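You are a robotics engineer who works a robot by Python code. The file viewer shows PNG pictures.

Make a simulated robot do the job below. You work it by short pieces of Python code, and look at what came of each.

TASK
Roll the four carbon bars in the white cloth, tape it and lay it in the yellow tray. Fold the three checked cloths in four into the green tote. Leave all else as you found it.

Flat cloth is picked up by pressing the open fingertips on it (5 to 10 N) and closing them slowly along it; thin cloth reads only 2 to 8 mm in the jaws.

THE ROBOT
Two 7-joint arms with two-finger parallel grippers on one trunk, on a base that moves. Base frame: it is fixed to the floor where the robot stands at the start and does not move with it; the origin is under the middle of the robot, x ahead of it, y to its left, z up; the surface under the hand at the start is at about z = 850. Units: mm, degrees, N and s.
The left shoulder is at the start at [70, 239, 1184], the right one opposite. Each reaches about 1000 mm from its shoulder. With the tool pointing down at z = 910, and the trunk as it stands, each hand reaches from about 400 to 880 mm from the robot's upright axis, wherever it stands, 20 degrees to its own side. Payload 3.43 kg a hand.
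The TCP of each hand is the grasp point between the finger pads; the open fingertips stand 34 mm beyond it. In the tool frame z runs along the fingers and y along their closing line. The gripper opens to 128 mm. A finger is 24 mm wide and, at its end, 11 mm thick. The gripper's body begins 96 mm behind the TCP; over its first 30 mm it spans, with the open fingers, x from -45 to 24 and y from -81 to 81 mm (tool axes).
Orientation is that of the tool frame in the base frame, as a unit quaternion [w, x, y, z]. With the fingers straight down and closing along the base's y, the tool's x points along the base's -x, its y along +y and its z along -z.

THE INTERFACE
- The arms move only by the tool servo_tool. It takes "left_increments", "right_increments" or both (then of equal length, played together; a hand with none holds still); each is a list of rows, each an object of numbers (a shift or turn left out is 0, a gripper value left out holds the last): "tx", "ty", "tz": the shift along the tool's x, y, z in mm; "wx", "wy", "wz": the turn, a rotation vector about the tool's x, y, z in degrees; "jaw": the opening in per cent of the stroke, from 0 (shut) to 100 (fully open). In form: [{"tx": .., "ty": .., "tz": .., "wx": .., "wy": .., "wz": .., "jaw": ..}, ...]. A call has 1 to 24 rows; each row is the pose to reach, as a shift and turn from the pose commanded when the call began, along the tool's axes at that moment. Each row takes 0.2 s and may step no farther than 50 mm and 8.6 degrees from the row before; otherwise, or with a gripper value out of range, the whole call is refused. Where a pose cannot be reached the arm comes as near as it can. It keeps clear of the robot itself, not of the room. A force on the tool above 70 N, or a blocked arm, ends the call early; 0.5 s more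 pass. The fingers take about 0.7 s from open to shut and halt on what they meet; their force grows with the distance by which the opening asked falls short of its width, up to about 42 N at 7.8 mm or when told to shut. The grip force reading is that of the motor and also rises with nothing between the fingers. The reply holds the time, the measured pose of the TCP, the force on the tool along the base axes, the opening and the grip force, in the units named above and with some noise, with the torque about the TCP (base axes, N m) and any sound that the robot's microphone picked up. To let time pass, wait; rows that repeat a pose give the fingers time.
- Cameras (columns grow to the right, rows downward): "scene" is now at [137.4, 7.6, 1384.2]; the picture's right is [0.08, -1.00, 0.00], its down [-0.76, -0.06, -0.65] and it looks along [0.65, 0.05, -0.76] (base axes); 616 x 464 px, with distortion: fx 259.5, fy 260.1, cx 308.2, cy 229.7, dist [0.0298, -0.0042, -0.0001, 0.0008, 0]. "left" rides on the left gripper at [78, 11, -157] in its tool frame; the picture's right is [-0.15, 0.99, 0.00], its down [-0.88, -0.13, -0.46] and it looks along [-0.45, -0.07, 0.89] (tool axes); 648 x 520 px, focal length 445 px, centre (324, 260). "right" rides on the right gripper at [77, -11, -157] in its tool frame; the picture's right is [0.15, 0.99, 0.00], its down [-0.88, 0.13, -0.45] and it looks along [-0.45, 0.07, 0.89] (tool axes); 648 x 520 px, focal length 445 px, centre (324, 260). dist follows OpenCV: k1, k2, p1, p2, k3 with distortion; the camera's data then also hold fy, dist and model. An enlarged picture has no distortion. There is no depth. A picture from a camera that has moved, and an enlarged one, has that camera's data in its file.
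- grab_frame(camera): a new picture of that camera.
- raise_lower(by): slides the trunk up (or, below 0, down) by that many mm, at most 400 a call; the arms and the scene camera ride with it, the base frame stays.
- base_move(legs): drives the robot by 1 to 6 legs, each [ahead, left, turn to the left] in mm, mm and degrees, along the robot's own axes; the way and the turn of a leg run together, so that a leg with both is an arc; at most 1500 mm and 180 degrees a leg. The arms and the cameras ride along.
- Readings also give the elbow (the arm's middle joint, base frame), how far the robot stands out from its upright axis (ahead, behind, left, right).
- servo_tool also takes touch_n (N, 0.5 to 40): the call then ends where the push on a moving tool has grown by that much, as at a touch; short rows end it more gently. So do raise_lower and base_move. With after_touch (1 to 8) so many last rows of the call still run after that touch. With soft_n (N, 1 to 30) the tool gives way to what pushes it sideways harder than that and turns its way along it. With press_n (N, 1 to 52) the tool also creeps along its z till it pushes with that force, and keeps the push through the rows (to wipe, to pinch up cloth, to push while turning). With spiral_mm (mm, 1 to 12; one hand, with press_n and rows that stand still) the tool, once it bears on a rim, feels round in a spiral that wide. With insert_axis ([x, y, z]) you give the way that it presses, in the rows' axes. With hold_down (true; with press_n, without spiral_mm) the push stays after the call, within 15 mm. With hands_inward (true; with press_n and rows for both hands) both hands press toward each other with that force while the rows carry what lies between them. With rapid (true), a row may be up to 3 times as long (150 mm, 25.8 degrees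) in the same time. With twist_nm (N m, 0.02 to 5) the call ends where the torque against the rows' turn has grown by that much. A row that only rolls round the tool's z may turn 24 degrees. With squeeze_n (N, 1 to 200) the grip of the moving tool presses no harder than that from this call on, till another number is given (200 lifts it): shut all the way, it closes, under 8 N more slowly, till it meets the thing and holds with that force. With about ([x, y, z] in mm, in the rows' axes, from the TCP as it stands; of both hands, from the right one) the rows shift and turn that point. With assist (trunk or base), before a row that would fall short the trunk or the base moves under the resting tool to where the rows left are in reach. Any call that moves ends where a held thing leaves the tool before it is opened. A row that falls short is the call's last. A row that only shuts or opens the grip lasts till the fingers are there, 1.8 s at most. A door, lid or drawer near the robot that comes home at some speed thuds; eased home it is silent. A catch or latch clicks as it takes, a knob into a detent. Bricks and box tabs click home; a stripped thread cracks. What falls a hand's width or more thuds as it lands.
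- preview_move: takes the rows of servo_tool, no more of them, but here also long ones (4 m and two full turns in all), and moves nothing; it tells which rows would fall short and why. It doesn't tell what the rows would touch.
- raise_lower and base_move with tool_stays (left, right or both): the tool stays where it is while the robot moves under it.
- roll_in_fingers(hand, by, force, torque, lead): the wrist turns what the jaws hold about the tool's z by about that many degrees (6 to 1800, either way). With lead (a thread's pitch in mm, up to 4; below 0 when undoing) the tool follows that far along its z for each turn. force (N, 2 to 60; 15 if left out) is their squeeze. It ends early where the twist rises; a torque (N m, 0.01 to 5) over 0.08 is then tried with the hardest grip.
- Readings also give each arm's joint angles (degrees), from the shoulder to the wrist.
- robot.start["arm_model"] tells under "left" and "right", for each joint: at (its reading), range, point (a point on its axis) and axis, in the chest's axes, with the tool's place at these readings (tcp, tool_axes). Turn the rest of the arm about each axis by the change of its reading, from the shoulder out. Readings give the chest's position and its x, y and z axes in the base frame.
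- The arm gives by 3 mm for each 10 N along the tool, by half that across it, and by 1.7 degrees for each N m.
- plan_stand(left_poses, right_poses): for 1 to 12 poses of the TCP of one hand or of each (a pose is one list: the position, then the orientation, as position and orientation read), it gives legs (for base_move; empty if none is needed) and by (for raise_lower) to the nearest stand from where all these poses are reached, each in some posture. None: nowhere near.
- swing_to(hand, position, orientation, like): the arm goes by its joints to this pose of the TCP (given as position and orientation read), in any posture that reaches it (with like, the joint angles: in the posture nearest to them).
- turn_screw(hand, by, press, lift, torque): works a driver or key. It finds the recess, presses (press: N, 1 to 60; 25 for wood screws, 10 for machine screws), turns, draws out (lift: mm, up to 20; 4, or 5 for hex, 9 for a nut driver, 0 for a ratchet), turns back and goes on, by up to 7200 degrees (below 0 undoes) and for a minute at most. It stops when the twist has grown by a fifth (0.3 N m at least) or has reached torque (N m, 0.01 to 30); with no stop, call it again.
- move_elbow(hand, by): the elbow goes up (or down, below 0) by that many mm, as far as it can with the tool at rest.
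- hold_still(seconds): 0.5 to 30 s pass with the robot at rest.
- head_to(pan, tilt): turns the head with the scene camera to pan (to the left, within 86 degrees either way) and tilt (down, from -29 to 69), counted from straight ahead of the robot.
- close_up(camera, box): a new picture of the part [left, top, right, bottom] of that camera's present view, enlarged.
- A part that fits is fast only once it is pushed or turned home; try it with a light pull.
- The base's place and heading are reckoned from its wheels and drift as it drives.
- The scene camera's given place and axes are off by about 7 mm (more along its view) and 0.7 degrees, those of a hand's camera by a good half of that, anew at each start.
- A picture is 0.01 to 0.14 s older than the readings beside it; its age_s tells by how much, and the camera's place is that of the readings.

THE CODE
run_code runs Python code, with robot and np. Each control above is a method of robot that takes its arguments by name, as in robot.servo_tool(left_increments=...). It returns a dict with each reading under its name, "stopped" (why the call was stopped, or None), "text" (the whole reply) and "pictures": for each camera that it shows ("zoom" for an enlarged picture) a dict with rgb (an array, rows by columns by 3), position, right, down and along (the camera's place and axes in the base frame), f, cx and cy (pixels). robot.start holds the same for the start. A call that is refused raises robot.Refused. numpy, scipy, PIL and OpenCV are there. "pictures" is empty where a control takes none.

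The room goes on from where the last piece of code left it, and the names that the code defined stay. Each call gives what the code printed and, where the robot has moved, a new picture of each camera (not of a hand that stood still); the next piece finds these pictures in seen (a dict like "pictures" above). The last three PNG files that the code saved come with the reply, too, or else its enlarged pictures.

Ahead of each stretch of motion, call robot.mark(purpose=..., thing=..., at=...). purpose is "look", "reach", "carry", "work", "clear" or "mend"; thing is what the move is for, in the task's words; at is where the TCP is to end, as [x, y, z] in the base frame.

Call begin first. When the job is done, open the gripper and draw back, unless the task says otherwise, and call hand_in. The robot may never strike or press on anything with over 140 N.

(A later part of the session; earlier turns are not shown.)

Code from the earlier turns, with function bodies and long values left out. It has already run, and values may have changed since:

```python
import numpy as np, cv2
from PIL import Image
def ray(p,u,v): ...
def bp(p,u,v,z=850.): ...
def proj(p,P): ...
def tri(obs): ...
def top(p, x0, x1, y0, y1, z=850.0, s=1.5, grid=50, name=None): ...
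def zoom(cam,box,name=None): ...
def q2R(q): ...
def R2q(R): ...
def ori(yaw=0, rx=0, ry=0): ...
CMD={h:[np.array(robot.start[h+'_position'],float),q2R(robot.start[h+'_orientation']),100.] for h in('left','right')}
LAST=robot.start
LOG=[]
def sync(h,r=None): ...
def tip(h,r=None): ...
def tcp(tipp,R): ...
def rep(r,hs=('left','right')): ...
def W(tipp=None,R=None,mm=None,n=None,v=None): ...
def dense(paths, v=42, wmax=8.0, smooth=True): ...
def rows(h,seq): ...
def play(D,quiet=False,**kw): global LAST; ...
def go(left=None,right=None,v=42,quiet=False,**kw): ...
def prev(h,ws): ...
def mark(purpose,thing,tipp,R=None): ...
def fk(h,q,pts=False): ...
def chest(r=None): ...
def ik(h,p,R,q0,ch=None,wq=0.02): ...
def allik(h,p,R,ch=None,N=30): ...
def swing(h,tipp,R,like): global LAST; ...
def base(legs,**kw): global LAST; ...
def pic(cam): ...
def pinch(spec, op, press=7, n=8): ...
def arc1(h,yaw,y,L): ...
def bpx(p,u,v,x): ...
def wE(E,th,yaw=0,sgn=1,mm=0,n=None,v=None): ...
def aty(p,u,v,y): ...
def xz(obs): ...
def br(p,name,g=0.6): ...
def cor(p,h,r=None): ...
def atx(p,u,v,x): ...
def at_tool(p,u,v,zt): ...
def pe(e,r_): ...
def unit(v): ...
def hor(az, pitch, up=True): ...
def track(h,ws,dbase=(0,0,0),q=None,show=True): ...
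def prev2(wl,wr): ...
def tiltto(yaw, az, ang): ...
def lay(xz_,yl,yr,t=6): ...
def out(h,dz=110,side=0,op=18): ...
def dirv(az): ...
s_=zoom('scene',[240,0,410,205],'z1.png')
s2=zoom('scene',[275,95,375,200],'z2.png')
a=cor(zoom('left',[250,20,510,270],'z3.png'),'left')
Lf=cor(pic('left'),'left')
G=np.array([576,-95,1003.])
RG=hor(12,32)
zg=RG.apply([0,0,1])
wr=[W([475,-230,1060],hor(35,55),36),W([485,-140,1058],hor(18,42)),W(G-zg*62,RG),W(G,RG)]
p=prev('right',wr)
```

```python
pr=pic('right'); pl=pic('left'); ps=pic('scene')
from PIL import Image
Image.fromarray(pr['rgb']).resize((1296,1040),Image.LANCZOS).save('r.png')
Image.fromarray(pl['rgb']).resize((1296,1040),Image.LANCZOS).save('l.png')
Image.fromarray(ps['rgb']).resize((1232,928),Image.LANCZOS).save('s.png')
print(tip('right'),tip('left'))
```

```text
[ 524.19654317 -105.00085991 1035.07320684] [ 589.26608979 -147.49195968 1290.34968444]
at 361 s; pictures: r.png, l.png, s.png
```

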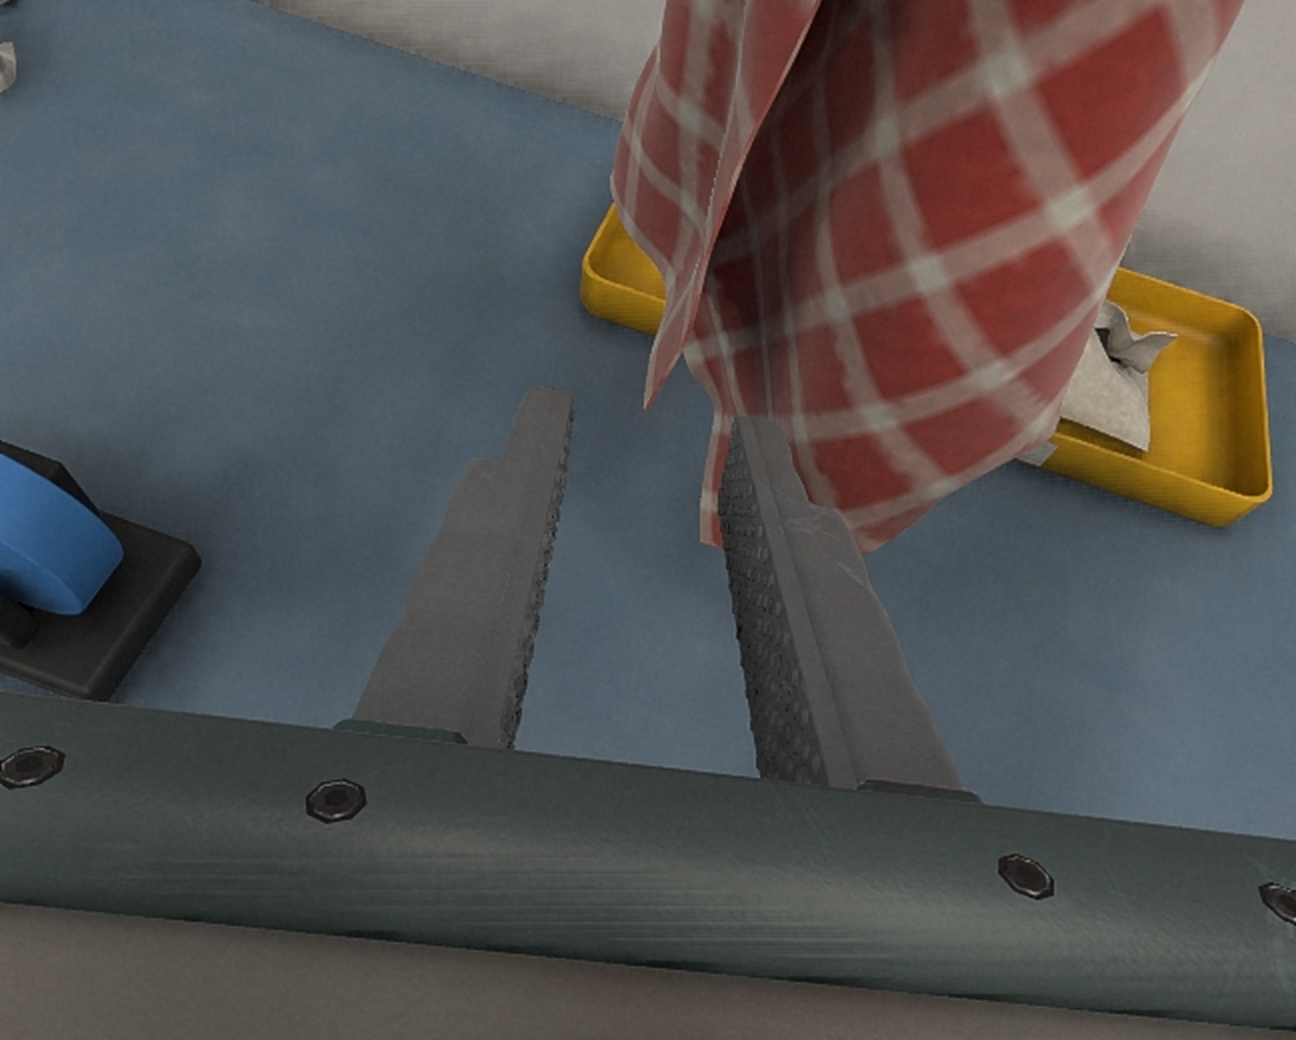

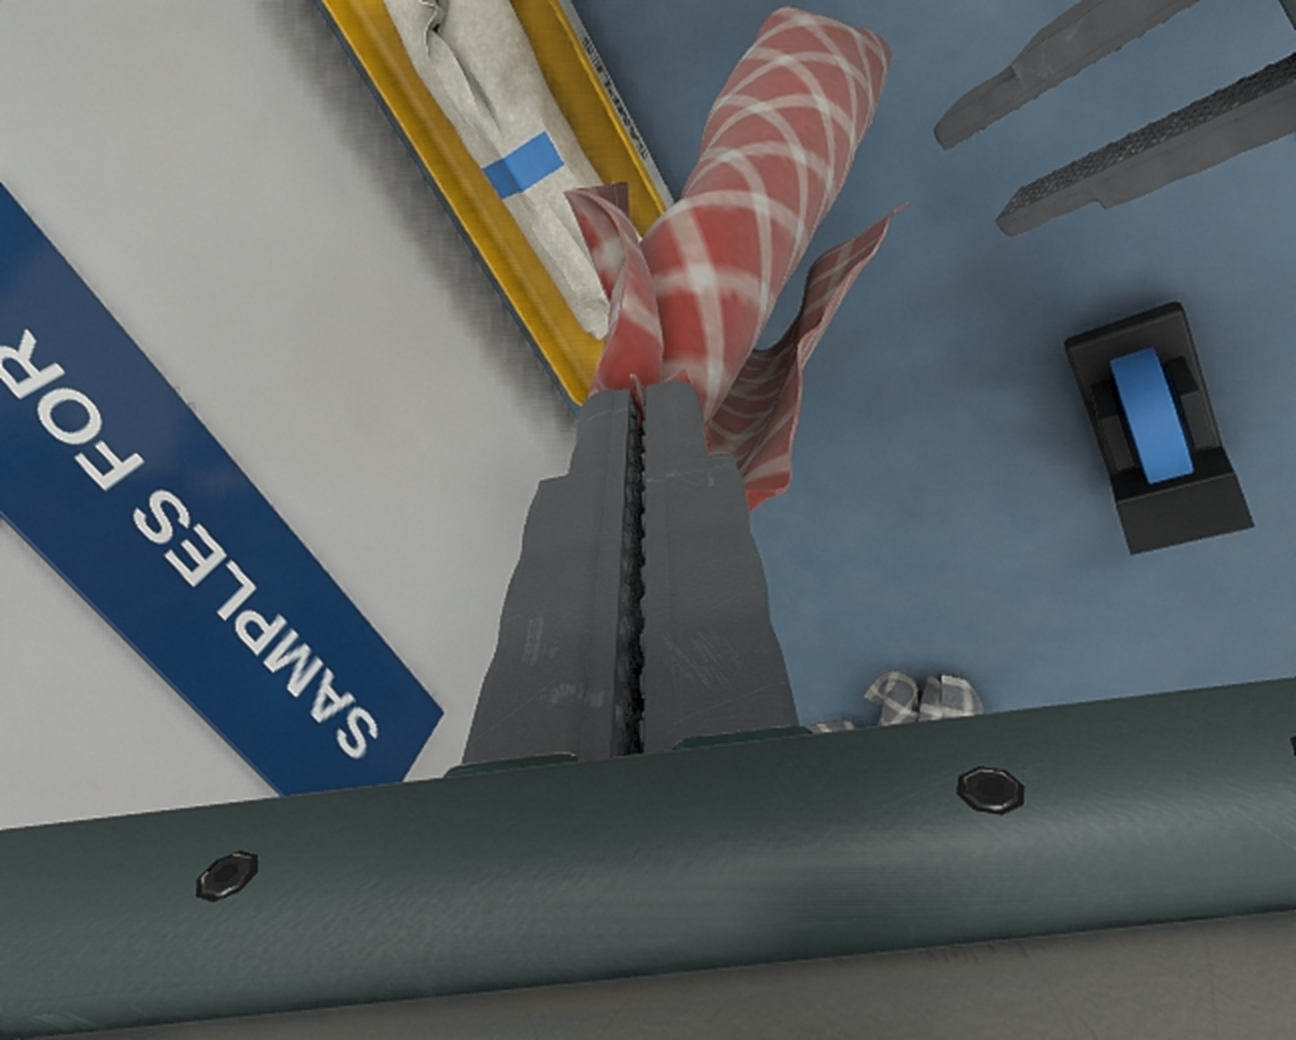

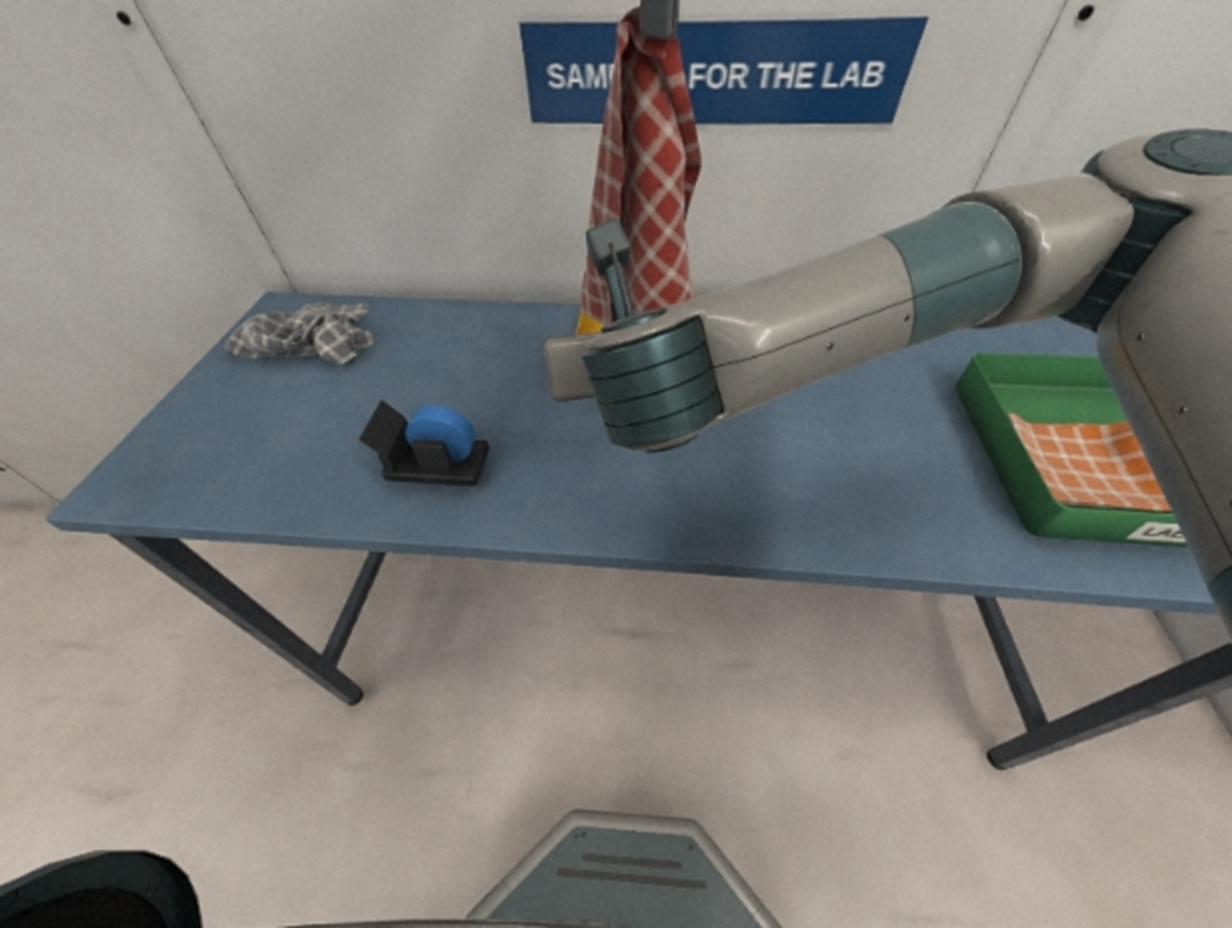

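```python
C,e=tri([(cor(pr,'right'),646/2,409/2),(cor(pl,'left'),907/2,204/2)]);print(C,e)
R=q2R(LAST['right_orientation']);lc=R.inv().apply(C-tip('right'));print(lc)
# check finger tips by the same two cameras
print(tri([(cor(pr,'right'),572/2,394/2),(cor(pl,'left'),998/2,222/2)]), tip('right')+R.apply([8,-18,0]))
print(tri([(cor(pr,'right'),735/2,418/2),(cor(pl,'left'),945/2,148/2)]), tip('right')+R.apply([8,18,0]))
z1=zoom('right',[260,100,420,260],'zr.png'); z2=zoom('left',[380,60,500,180],'zl.png')
```

```text
[ 559.2  -99.4 1008.6] [0.1, 0.1]
[-3.67325084  1.81050569 44.05305438]
(array([ 521.8,  -87.6, 1054.1]), [0.6, 0.6]) [ 524.61259506  -86.51925496 1041.87446991]
(array([ 530.9, -123.7, 1050.9]), [0.7, 0.7]) [ 532.08194731 -121.735834   1041.83789778]
at 361 s; pictures: zr.png, zl.png
```

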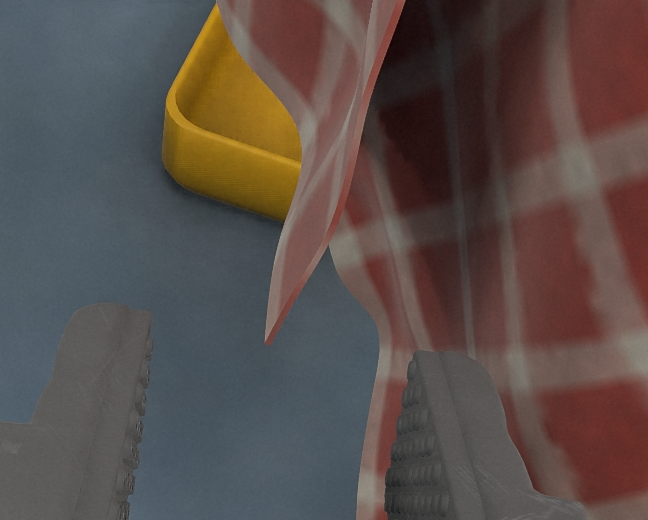

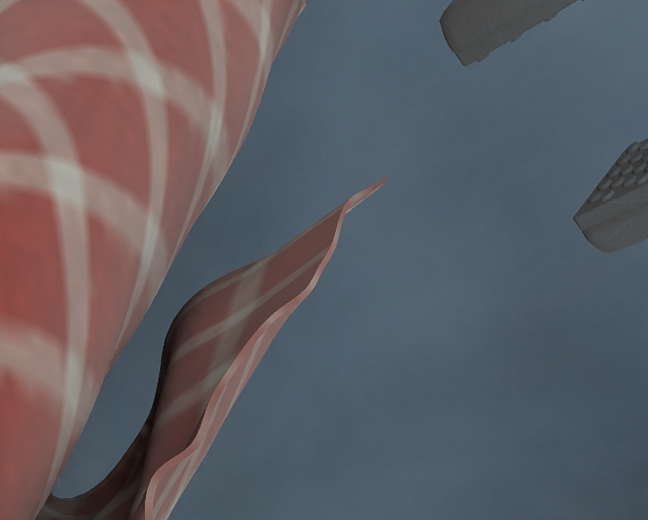

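```python
p0=CMD['right'][0]+CMD['right'][1].apply([0,0,34])
G=p0+RG.apply([6,2,67]);print(G)
mark('reach','red checked cloth, second corner',G,RG)
r=go(right=[W(p0+RG.apply([3,2,35]),RG,30,v=20),W(G,RG,28,v=14),W(n=1)])
pr=pic('right'); pl=pic('left')
z1=zoom('right',[240,130,440,330],'zr.png'); z2=zoom('left',[380,50,520,190],'zl.png')
```

```text
[ 583.67343998  -95.41364117 1005.43869226]
t 362.9 stopped None
  right tip [ 583.5  -95.  1005. ] err [-0.2  0.6 -0.4] 0.3 F [1.0, 0.6, -1.0] open 26.6 grip 0.1 J [91, 15, -98, 120, -151, 89, 98]
at 363 s; pictures: scene, right, zr.png, zl.png
```

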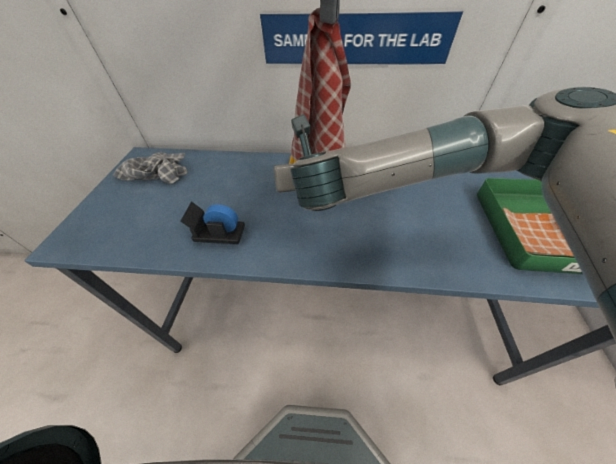

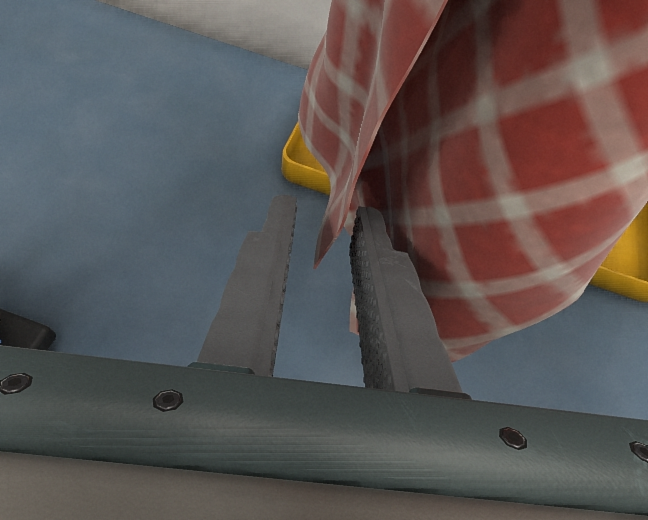

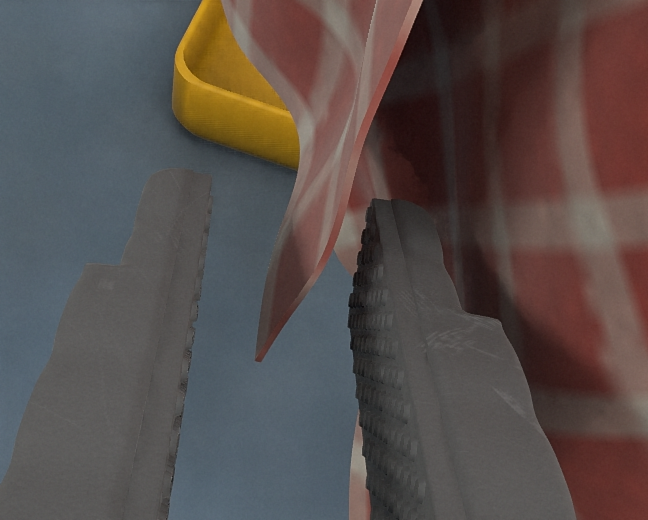

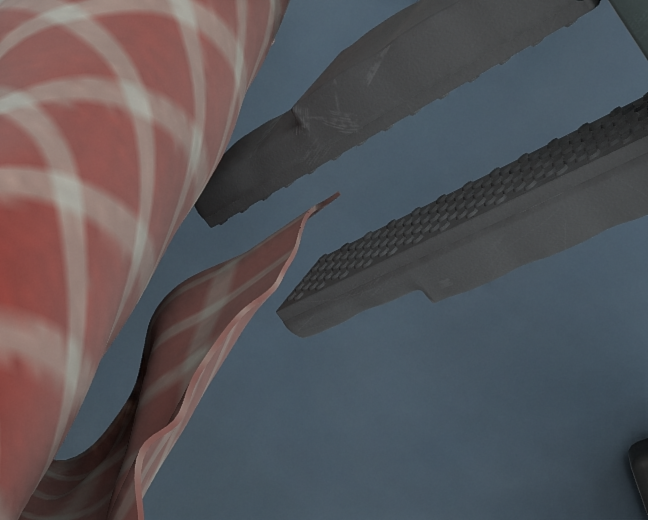

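```python
C,e=tri([(cor(z1,'right'),259,361),(cor(z2,'left'),339,194)]);print(C,e)
R=q2R(LAST['right_orientation']);print(R.inv().apply(C-tip('right')))
F,e=tri([(cor(z1,'right'),211,176),(cor(z2,'left'),277,312)]);print(R.inv().apply(F-tip('right')),e)
F,e=tri([(cor(z1,'right'),375,200),(cor(z2,'left'),212,226)]);print(R.inv().apply(F-tip('right')),e)
```

```text
[ 558.5  -99.5 1011.6] [0.3, 0.3]
[ -7.92172457  -0.63454752 -24.99868736]
[ 17.26137443 -12.7491127   -9.98573178] [0.3, 0.3]
[16.50819088 15.04420956 -8.86593164] [0.1, 0.1]
at 363 s; pictures: none, as the robot has not moved
```

```python
G2=G+RG.apply([1,0,4])
mark('reach','red checked cloth, second corner',G2,RG)
r=go(right=[W(G2,RG,20,n=1),W(G2,RG,0,n=3),W(n=2)])
pr=pic('right'); pl=pic('left')
z1=zoom('right',[240,130,440,330],'zr.png'); z2=zoom('left',[380,50,520,190],'zl.png')
print(tip('left'),tip('right'),np.linalg.norm(tip('left')-tip('right')))
print(LAST['text'])
```

```text
t 364.5 stopped None
  right tip [ 587.3  -93.9 1003.5] err [-0.2  0.8 -0.7] 0.2 F [0.6, 0.6, 0.0] open 1.9 grip 41.5 J [91, 15, -98, 120, -152, 89, 97]
[ 589.26608979 -147.49195968 1290.34968444] [ 587.34646533  -93.91747968 1003.5129727 ] 291.80337397807943
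t: 364.5
left_position: [578.5, -147.4, 1322.6]
left_orientation: [0.132, -0.553, 0.817, -0.091]
left_ft_force: [-0.6, 0.4, -0.1]
left_mean force: [-0.47, 0.58, 0.19]
left_ft_torque: [-0.08, -0.12, -0.07]
left_opening: 2.2
left_finger_force: 41.9
left_joint angles: [124.8, 10.1, -89.3, 70.8, 104.0, -98.4, 130.3]
left_elbow: [342.0, 132.0, 1436.0]
right_position: [559.1, -99.8, 1021.5]
right_orientation: [-0.049, 0.87, 0.091, 0.483]
right_ft_force: [0.6, 0.6, 0.0]
right_mean force: [0.49, 1.0, -0.03]
right_ft_torque: [-0.15, 0.14, -0.03]
right_opening: 1.9
right_finger_force: 41.5
right_joint angles: [90.7, 15.3, -98.1, 119.9, -151.6, 88.6, 97.4]
right_elbow: [410.0, -472.0, 1193.0]
right joints allow a turn about the tool's z of: [100.0, -320.0]
trunk travel left (down, up): [-672.0, 268.0]
robot x, y, heading: [-78.6, -146.7, -0.2]
stands out: [690.0, 300.0, 350.0, 390.0]
chest position: [-74.9, -148.8, 1191.6]
chest axes: [[1.0, -0.0038, -0.0045], [0.0038, 1.0, 0.0], [0.0045, -0.0001, 1.0]]
head pan, tilt: [4.4, 49.4]
at 365 s; pictures: scene, right, zr.png, zl.png
```

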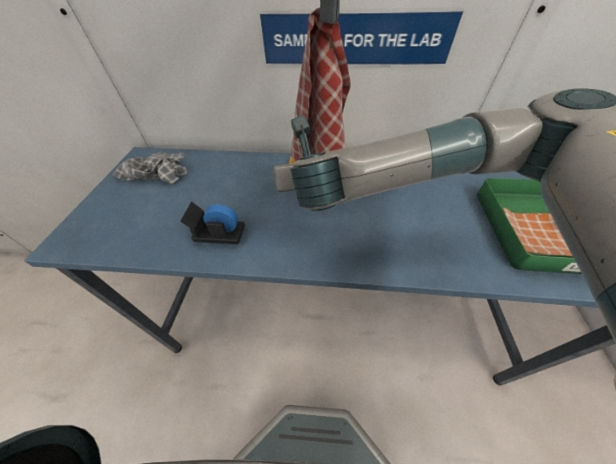

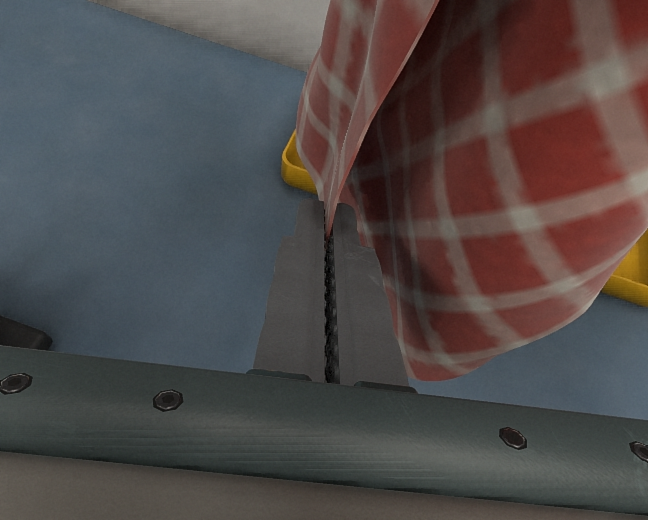

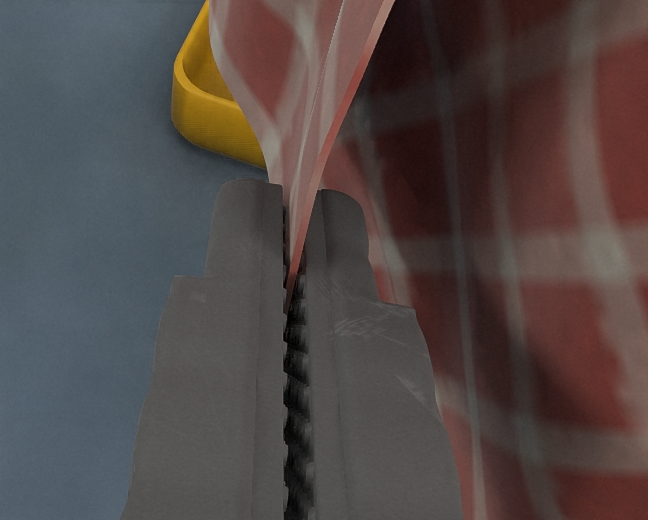

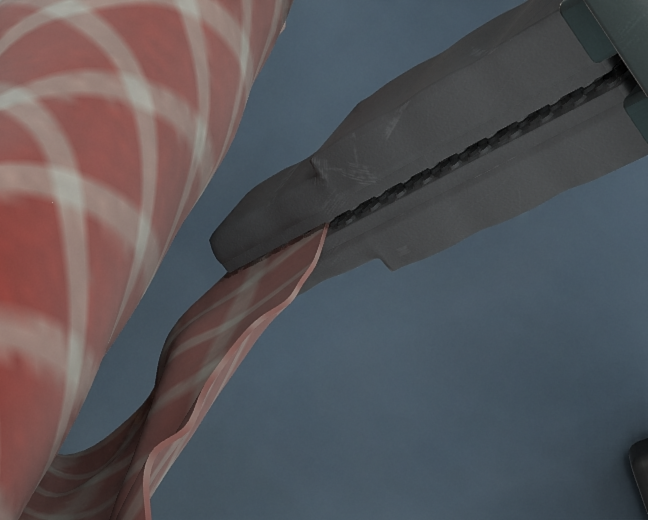

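```python
wl=[W([612,-165,1290],ori(80,0,-18)),W([645,-210,1255],ori(95,0,-17)),W([657,-262,1160],ori(108,0,-15))]
wr=[W([510,-130,1045],hor(9,46)),W([412,-200,1112],hor(5,68)),W([372,-262,1160],hor(2,84))]
for a,b in zip(wl,wr): print(np.linalg.norm(a['p']-b['p']))
print(prev2(wl,wr))
```

```text
267.6826479247394
273.5653486829061
285.0
every row is in reach
True
at 365 s; pictures: scene
```

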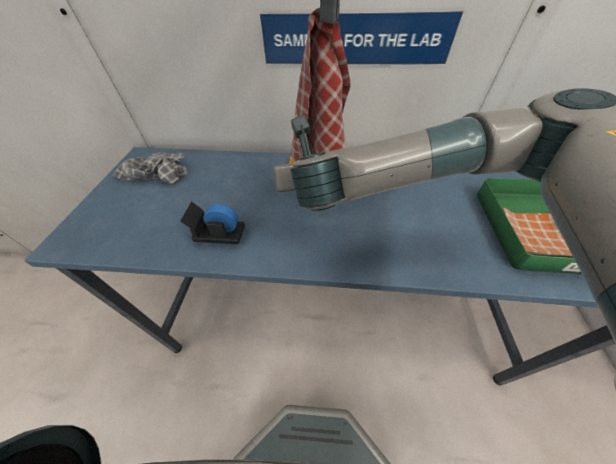

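```python
wl[-1]=W([654,-262,1160],ori(108,0,-15));wr[-1]=W([378,-262,1160],hor(2,84))
wr[1]=W([416,-200,1116],hor(5,68))
mark('work','red checked cloth, spread its edge',wr[-1]['p'],wr[-1]['R'])
r=go(left=wl,right=wr,v=30)
ps=pic('scene');Image.fromarray(ps['rgb']).resize((1232,928),Image.LANCZOS).save('s.png')
```

```text
t 368.4 stopped None
  left tip [ 653.8 -262.2 1160.7] err [-0.4  0.   0.7] 0.5 F [-0.2, 0.4, 0.3] open 1.9 grip 41.7 J [114, -7, -95, 51, 100, -90, 165]
  right tip [ 377.4 -261.4 1159.9] err [-0.5  0.5 -0.1] 0.1 F [0.2, -0.9, -0.7] open 1.9 grip 42.0 J [115, 32, -78, 120, -65, 100, 90]
at 369 s; pictures: scene, right, left, s.png
```

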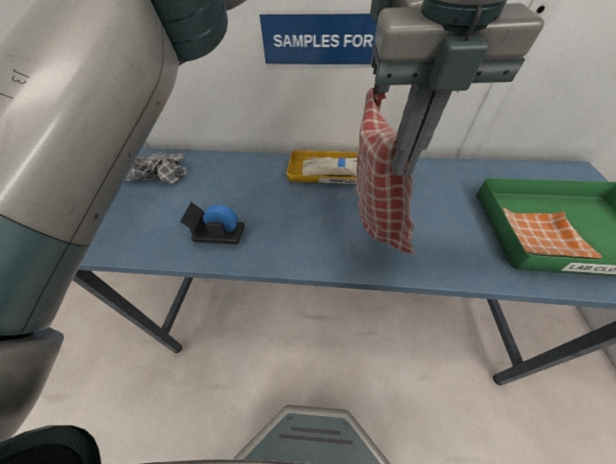

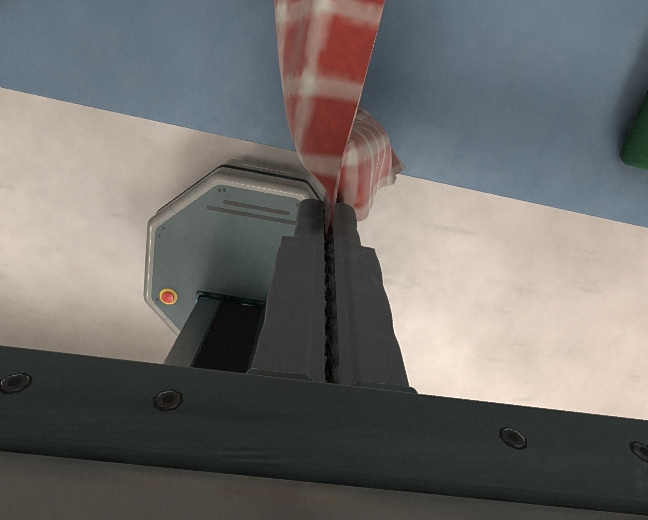

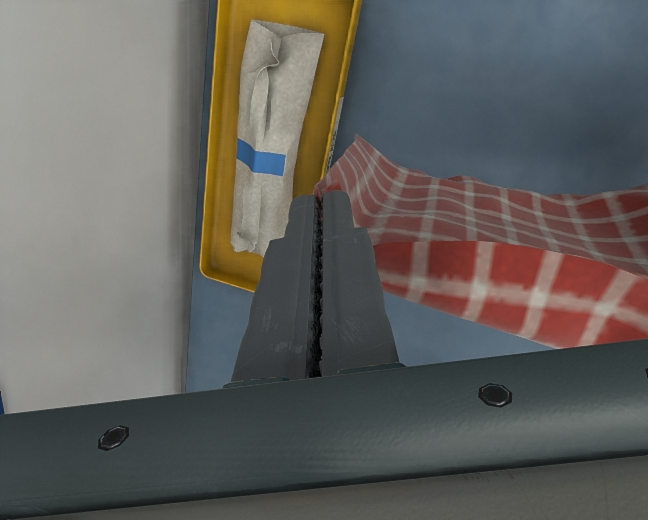

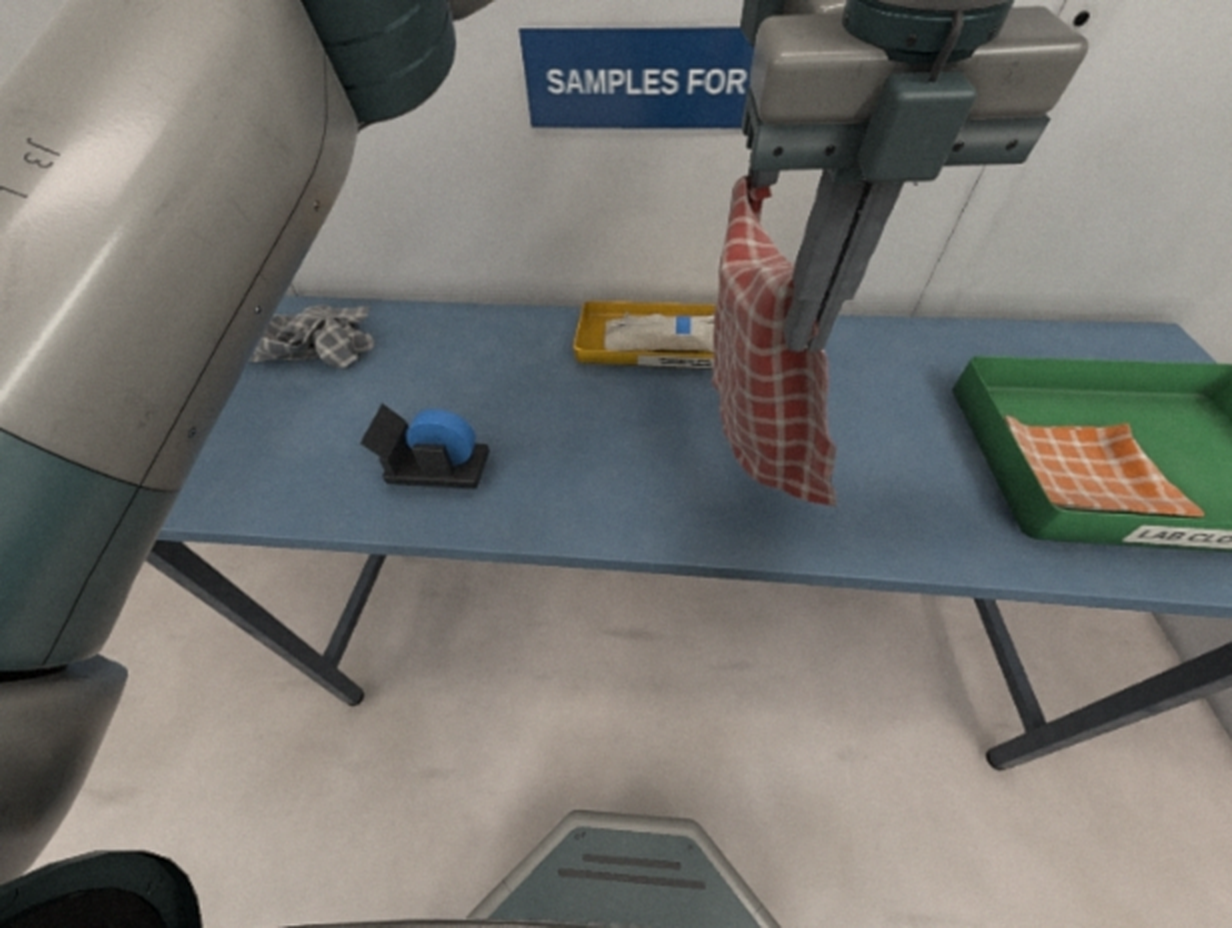

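```python
pr=pic('right');pl=pic('left');ps=pic('scene')
z1=zoom('right',[300,80,440,240],'zr.png'); z2=zoom('left',[280,100,440,280],'zl.png'); z3=zoom('scene',[330,70,450,270],'zs.png')
```

```text
at 372 s; pictures: zr.png, zl.png, zs.png
```

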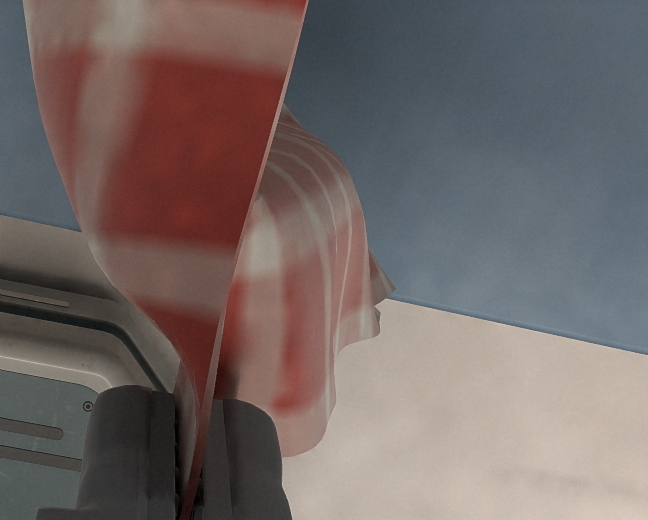

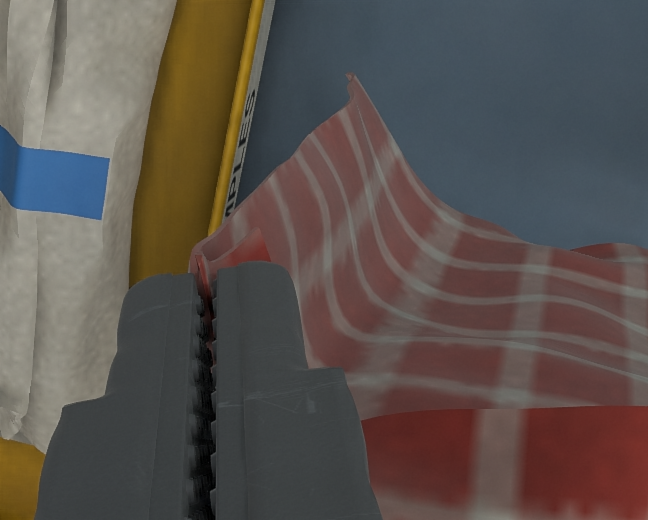

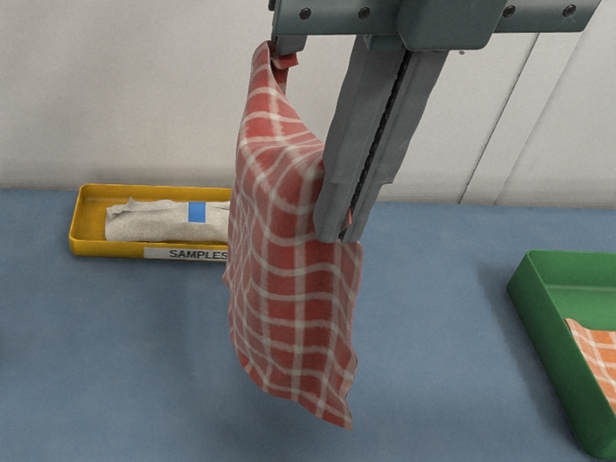

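```python
print(tri([(cor(z1,'right'),395,289),(z3,351,429)]))
print(tri([(cor(z2,'left'),352,74),(z3,224,277)]))
for k,r_ in enumerate(LOG):
    if 'right_position' in r_ and 285<float(r_['t'])<335: print(k,r_['t'],r_.get('robot x, y, heading'),tip('left',r_).round(0),tip('right',r_).round(0),r_['left_opening'],r_['right_opening'])
```

```text
(array([ 380.9, -328.9,  944.9]), [0.7, 0.7])
(array([ 686.6, -248.5,  847.1]), [9.1, 9.1])
114 286.4 [-48.4, -348.1, -0.5] [ 677. -348.  862.] [ 442. -391.  868.] 2.6 2.2
115 288.5 [-48.5, -348.1, -0.5] [ 678. -358.  905.] [ 441. -391.  868.] 29.6 2.2
116 292.8 [-48.4, -348.1, -0.5] [ 609. -261.  947.] [ 483. -419.  916.] 35.5 27.0
117 295.8 [-48.5, -348.1, -0.5] [ 555. -216.  950.] [ 545. -421.  950.] 48.8 50.0
118 297.5 [-48.5, -348.1, -0.5] [ 552. -252.  856.] [ 566. -386.  855.] 48.8 50.0
119 302.6 [-48.4, -348.1, -0.5] [ 552. -253.  853.] [ 566. -384.  855.] 5.2 4.8
120 308.1 [-48.4, -348.1, -0.5] [ 552. -253.  853.] [ 566. -384.  855.] 3.3 4.8
121 310.5 [-48.5, -348.1, -0.5] [ 559. -252. 1035.] [ 558. -386. 1035.] 3.3 4.8
122 313.0 [-48.5, -562.0, -0.3] [ 558. -469. 1034.] [ 558. -603. 1034.] 3.3 4.8
123 315.2 [-48.5, -562.0, -0.2] [ 630. -648. 1035.] [ 630. -780. 1035.] 3.3 4.8
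124 320.8 [-48.5, -561.9, -0.2] [ 478. -642.  868.] [ 478. -774.  868.] 3.3 4.8
125 323.8 [-48.5, -561.9, -0.2] [ 483. -597.  980.] [ 483. -798.  980.] 30.3 30.0
126 326.5 [-78.6, -146.9, -0.2] [ 450. -184.  980.] [ 450. -385.  979.] 30.3 30.0
127 331.1 [-78.6, -146.7, -0.2] [439. 297. 945.] [ 450. -381.  980.] 38.5 30.0
128 332.8 [-78.6, -146.7, -0.2] [426. 282. 854.] [ 450. -381.  980.] 38.5 30.0
at 372 s; pictures: none, as the robot has not moved
```

```python
for k in range(104,115):
    r_=LOG[k]
    print(k,r_['t'],r_.get('robot x, y, heading'),tip('left',r_).round(0),q2R(r_['left_orientation']).apply([0,0,1]).round(2),q2R(r_['left_orientation']).apply([1,0,0]).round(2),'|',tip('right',r_).round(0),q2R(r_['right_orientation']).apply([0,0,1]).round(2),q2R(r_['right_orientation']).apply([1,0,0]).round(2))
print(bp(z2,352,74,900),bp(z2,352,74,930),bp(z2,352,74,870))
```

```text
104 237.6 [3.7, -149.2, -0.0] [ 559. -112. 1251.] [ 0.57  0.   -0.82] [-0.82  0.   -0.57] | [ 599. -331.  989.] [ 0. -0. -1.] [-0.97  0.26 -0.  ]
105 246.4 [-85.5, -151.2, 0.1] [ 470. -113. 1250.] [ 0.57  0.   -0.82] [-0.82  0.   -0.57] | [ 509. -332.  988.] [ 0. -0. -1.] [-0.97  0.26 -0.  ]
106 250.9 [-85.5, -151.2, 0.1] [ 589. -149. 1280.] [ 0.31  0.   -0.95] [-0.36 -0.93 -0.12] | [ 520. -329. 1030.] [ 0.29  0.5  -0.82] [0.41 0.71 0.57]
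107 253.8 [-85.5, -151.2, 0.1] [ 588. -148. 1280.] [ 0.31  0.   -0.95] [-0.36 -0.93 -0.12] | [ 546. -193. 1099.] [ 0.82  0.2  -0.53] [0.51 0.13 0.85]
108 256.3 [-85.5, -151.2, 0.1] [ 588. -148. 1281.] [ 0.31  0.   -0.95] [-0.36 -0.93 -0.12] | [ 595. -178. 1057.] [ 0.82  0.21 -0.53] [0.52 0.13 0.85]
109 264.7 [-85.5, -151.2, 0.1] [ 588. -148. 1281.] [ 0.31  0.   -0.95] [-0.36 -0.93 -0.12] | [ 595. -181. 1061.] [ 0.82  0.2  -0.53] [0.52 0.13 0.85]
110 267.4 [-85.5, -151.2, 0.1] [ 599. -169. 1191.] [ 0.07 -0.   -1.  ] [ 0.31 -0.95  0.02] | [ 387. -175. 1188.] [ 0.14  0.01 -0.99] [0.99 0.03 0.14]
111 271.3 [-85.5, -151.2, 0.1] [ 604. -168. 1196.] [ 0.07  0.   -1.  ] [ 0.34 -0.94  0.02] | [ 377. -176. 1193.] [ 0.07  0.   -1.  ] [1.   0.03 0.07]
112 274.3 [-48.5, -348.1, -0.5] [ 643. -370. 1196.] [ 0.07 -0.   -1.  ] [ 0.34 -0.94  0.03] | [ 415. -376. 1193.] [ 0.07  0.   -1.  ] [1.   0.03 0.07]
113 282.5 [-48.5, -348.1, -0.5] [ 644. -150.  960.] [ 0.09  0.   -1.  ] [ 0.24 -0.97  0.02] | [ 416. -150.  960.] [-0. -0. -1.] [ 1. -0. -0.]
114 286.4 [-48.4, -348.1, -0.5] [ 677. -348.  862.] [-0.  0. -1.] [ 0.34 -0.94 -0.  ] | [ 442. -391.  868.] [-0.24  0.66 -0.71] [0.94 0.34 0.  ]
[ 677.82658813 -267.61294591  900.        ] [ 673.60877601 -272.36931923  930.        ] [ 682.04440026 -262.85657258  870.        ]
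at 372 s; pictures: none, as the robot has not moved
```

```python
mark('carry','red checked cloth',[408,-463,1160],hor(2,84))
base([[30,-201,0]])
print(tip('left'),tip('right'))
path=[(-468,1125),(-462,1088),(-410,1043),(-320,992),(-195,945)]
yl=[108,108,107,105,102];tl=[-14,-13,-11,-9,-8]
wl=[W([687,y,z],ori(a,0,t)) for (y,z),a,t in zip(path,yl,tl)]
wr=[W([402,y,z],hor(0,p)) for (y,z),p in zip(path,[85,86,88,90,90])]
if prev2(wl,wr):
    mark('work','red checked cloth, lay it flat',wr[-1]['p'],wr[-1]['R'])
    r=go(left=wl,right=wr,v=26)
ps=pic('scene');Image.fromarray(ps['rgb']).resize((1232,928),Image.LANCZOS).save('s.png')
```

```text
[-50.9, -358.6, -0.3] None
[ 682.79754259 -466.89454475 1160.91226924] [ 406.43356896 -465.90422008 1160.68411804]
every row is in reach
t 378.6 stopped None
  left tip [ 686.5 -194.5  944.3] err [-0.4  0.5 -0.7] 0.2 F [-0.5, 0.1, 0.7] open 1.9 grip 42.0 J [99, 27, -102, 80, 92, -79, 155]
  right tip [ 402.2 -194.4  944.5] err [ 0.1  0.7 -0.5] 0.3 F [-0.3, 0.3, 0.4] open 1.9 grip 42.0 J [96, -4, -92, 99, -85, 86, 103]
at 379 s; pictures: scene, right, left, s.png
```

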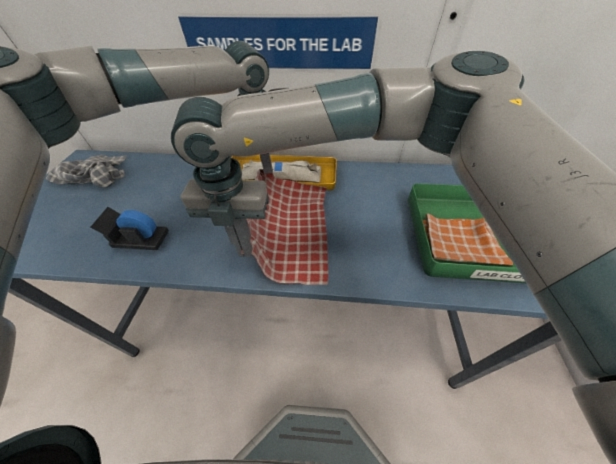

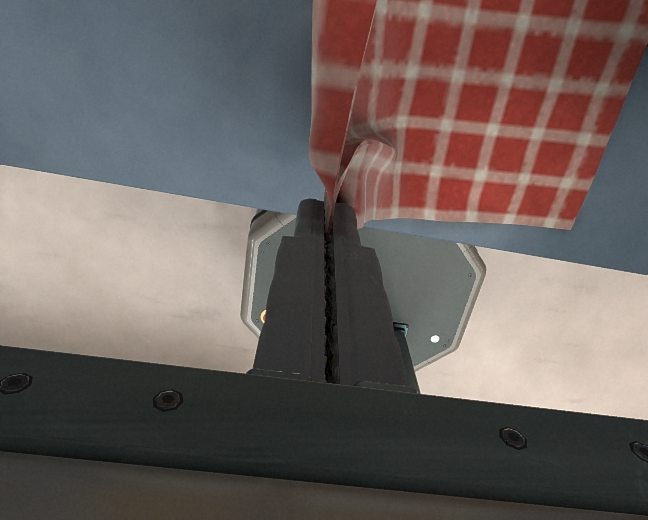

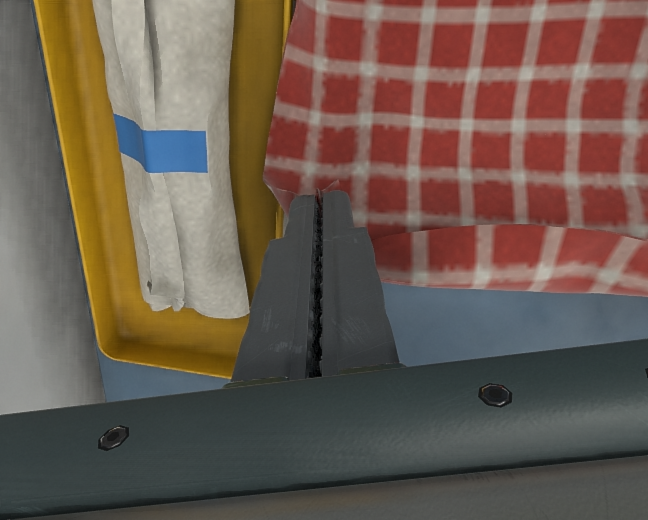

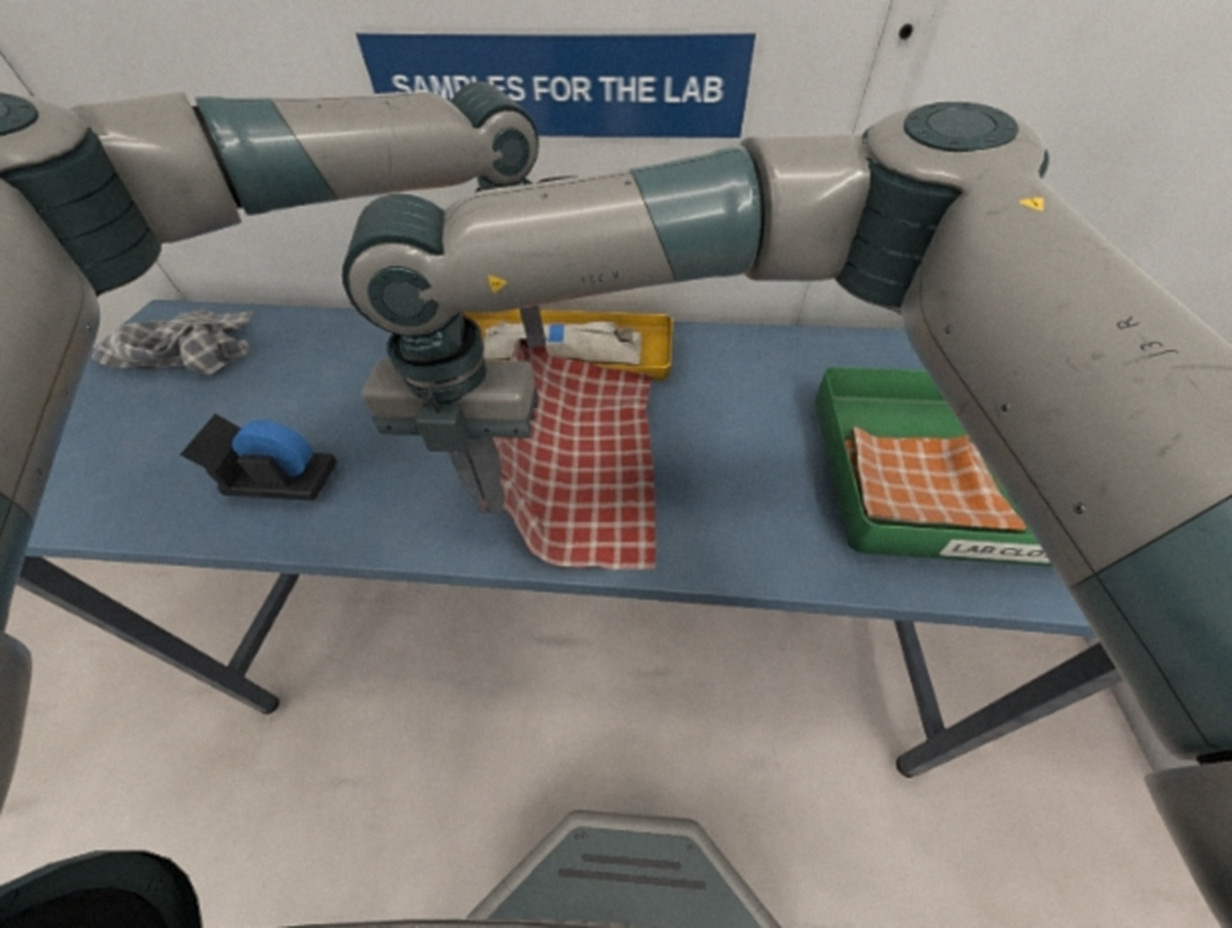

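```python
pr=pic('right');pl=pic('left');ps=pic('scene')
z3=zoom('scene',[240,150,360,240],'zs.png'); z4=zoom('scene',[220,205,360,310],'zs2.png'); z2=zoom('left',[220,0,460,240],'zl.png')
print('near free',bp(cor(pr,'right'),572,229,851),bp(ps,328,284.5,851))
print('far free',bp(ps,326,189,851))
```

```text
near free [ 388.45671466 -371.65658651  851.        ] [ 383.81485494 -371.91868973  851.        ]
far free [ 717.652073   -357.61764012  851.        ]
at 379 s; pictures: zs.png, zs2.png, zl.png
```

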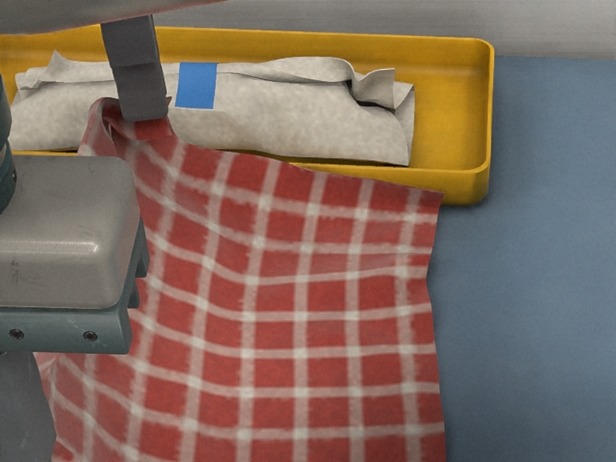

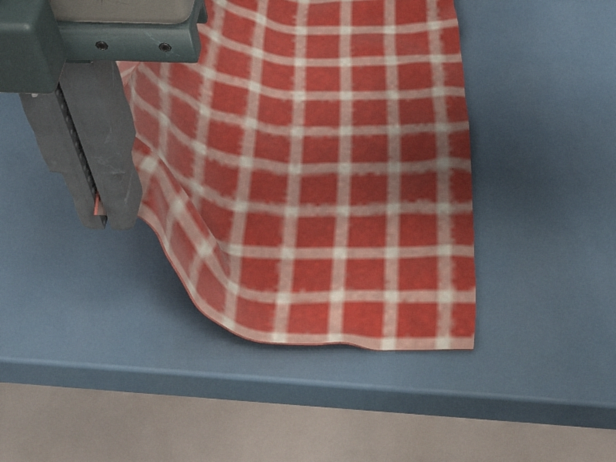

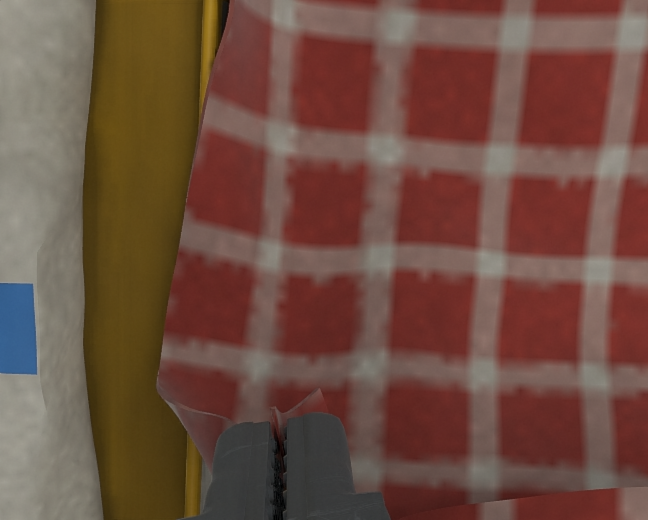

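```python
wl=[W([688,-236,941],ori(105,0,-6)),W([689,-288,907],ori(108,0,-4)),W([690,-323,862],ori(110,0,-3),v=16)]
wr=[W([402,-246,942],tiltto(-174,110,14)),W([402,-306,912],tiltto(-167,110,31)),W([401,-352,868],tiltto(-160,110,45),v=16)]
if prev2(wl,wr):
    mark('work','red checked cloth, first fold',wr[-1]['p'],wr[-1]['R'])
    r=go(left=wl,right=wr,v=22)
pr=pic('right');pl=pic('left');ps=pic('scene')
z3=zoom('scene',[230,160,390,300],'zs.png')
```

```text
every row is in reach
t 381.9 stopped None
  left tip [ 689.8 -323.3  861.8] err [-0.2 -0.2 -0.2] 0.2 F [-0.3, 1.0, 0.6] open 1.9 grip 42.6 J [91, 10, -103, 64, 94, -77, 164]
  right tip [ 400.9 -352.3  868.4] err [-0.2 -0.3  0.5] 0.2 F [0.4, -0.2, -0.3] open 1.9 grip 42.2 J [66, 40, -80, 116, -80, 57, 46]
at 382 s; pictures: scene, right, left, zs.png
```

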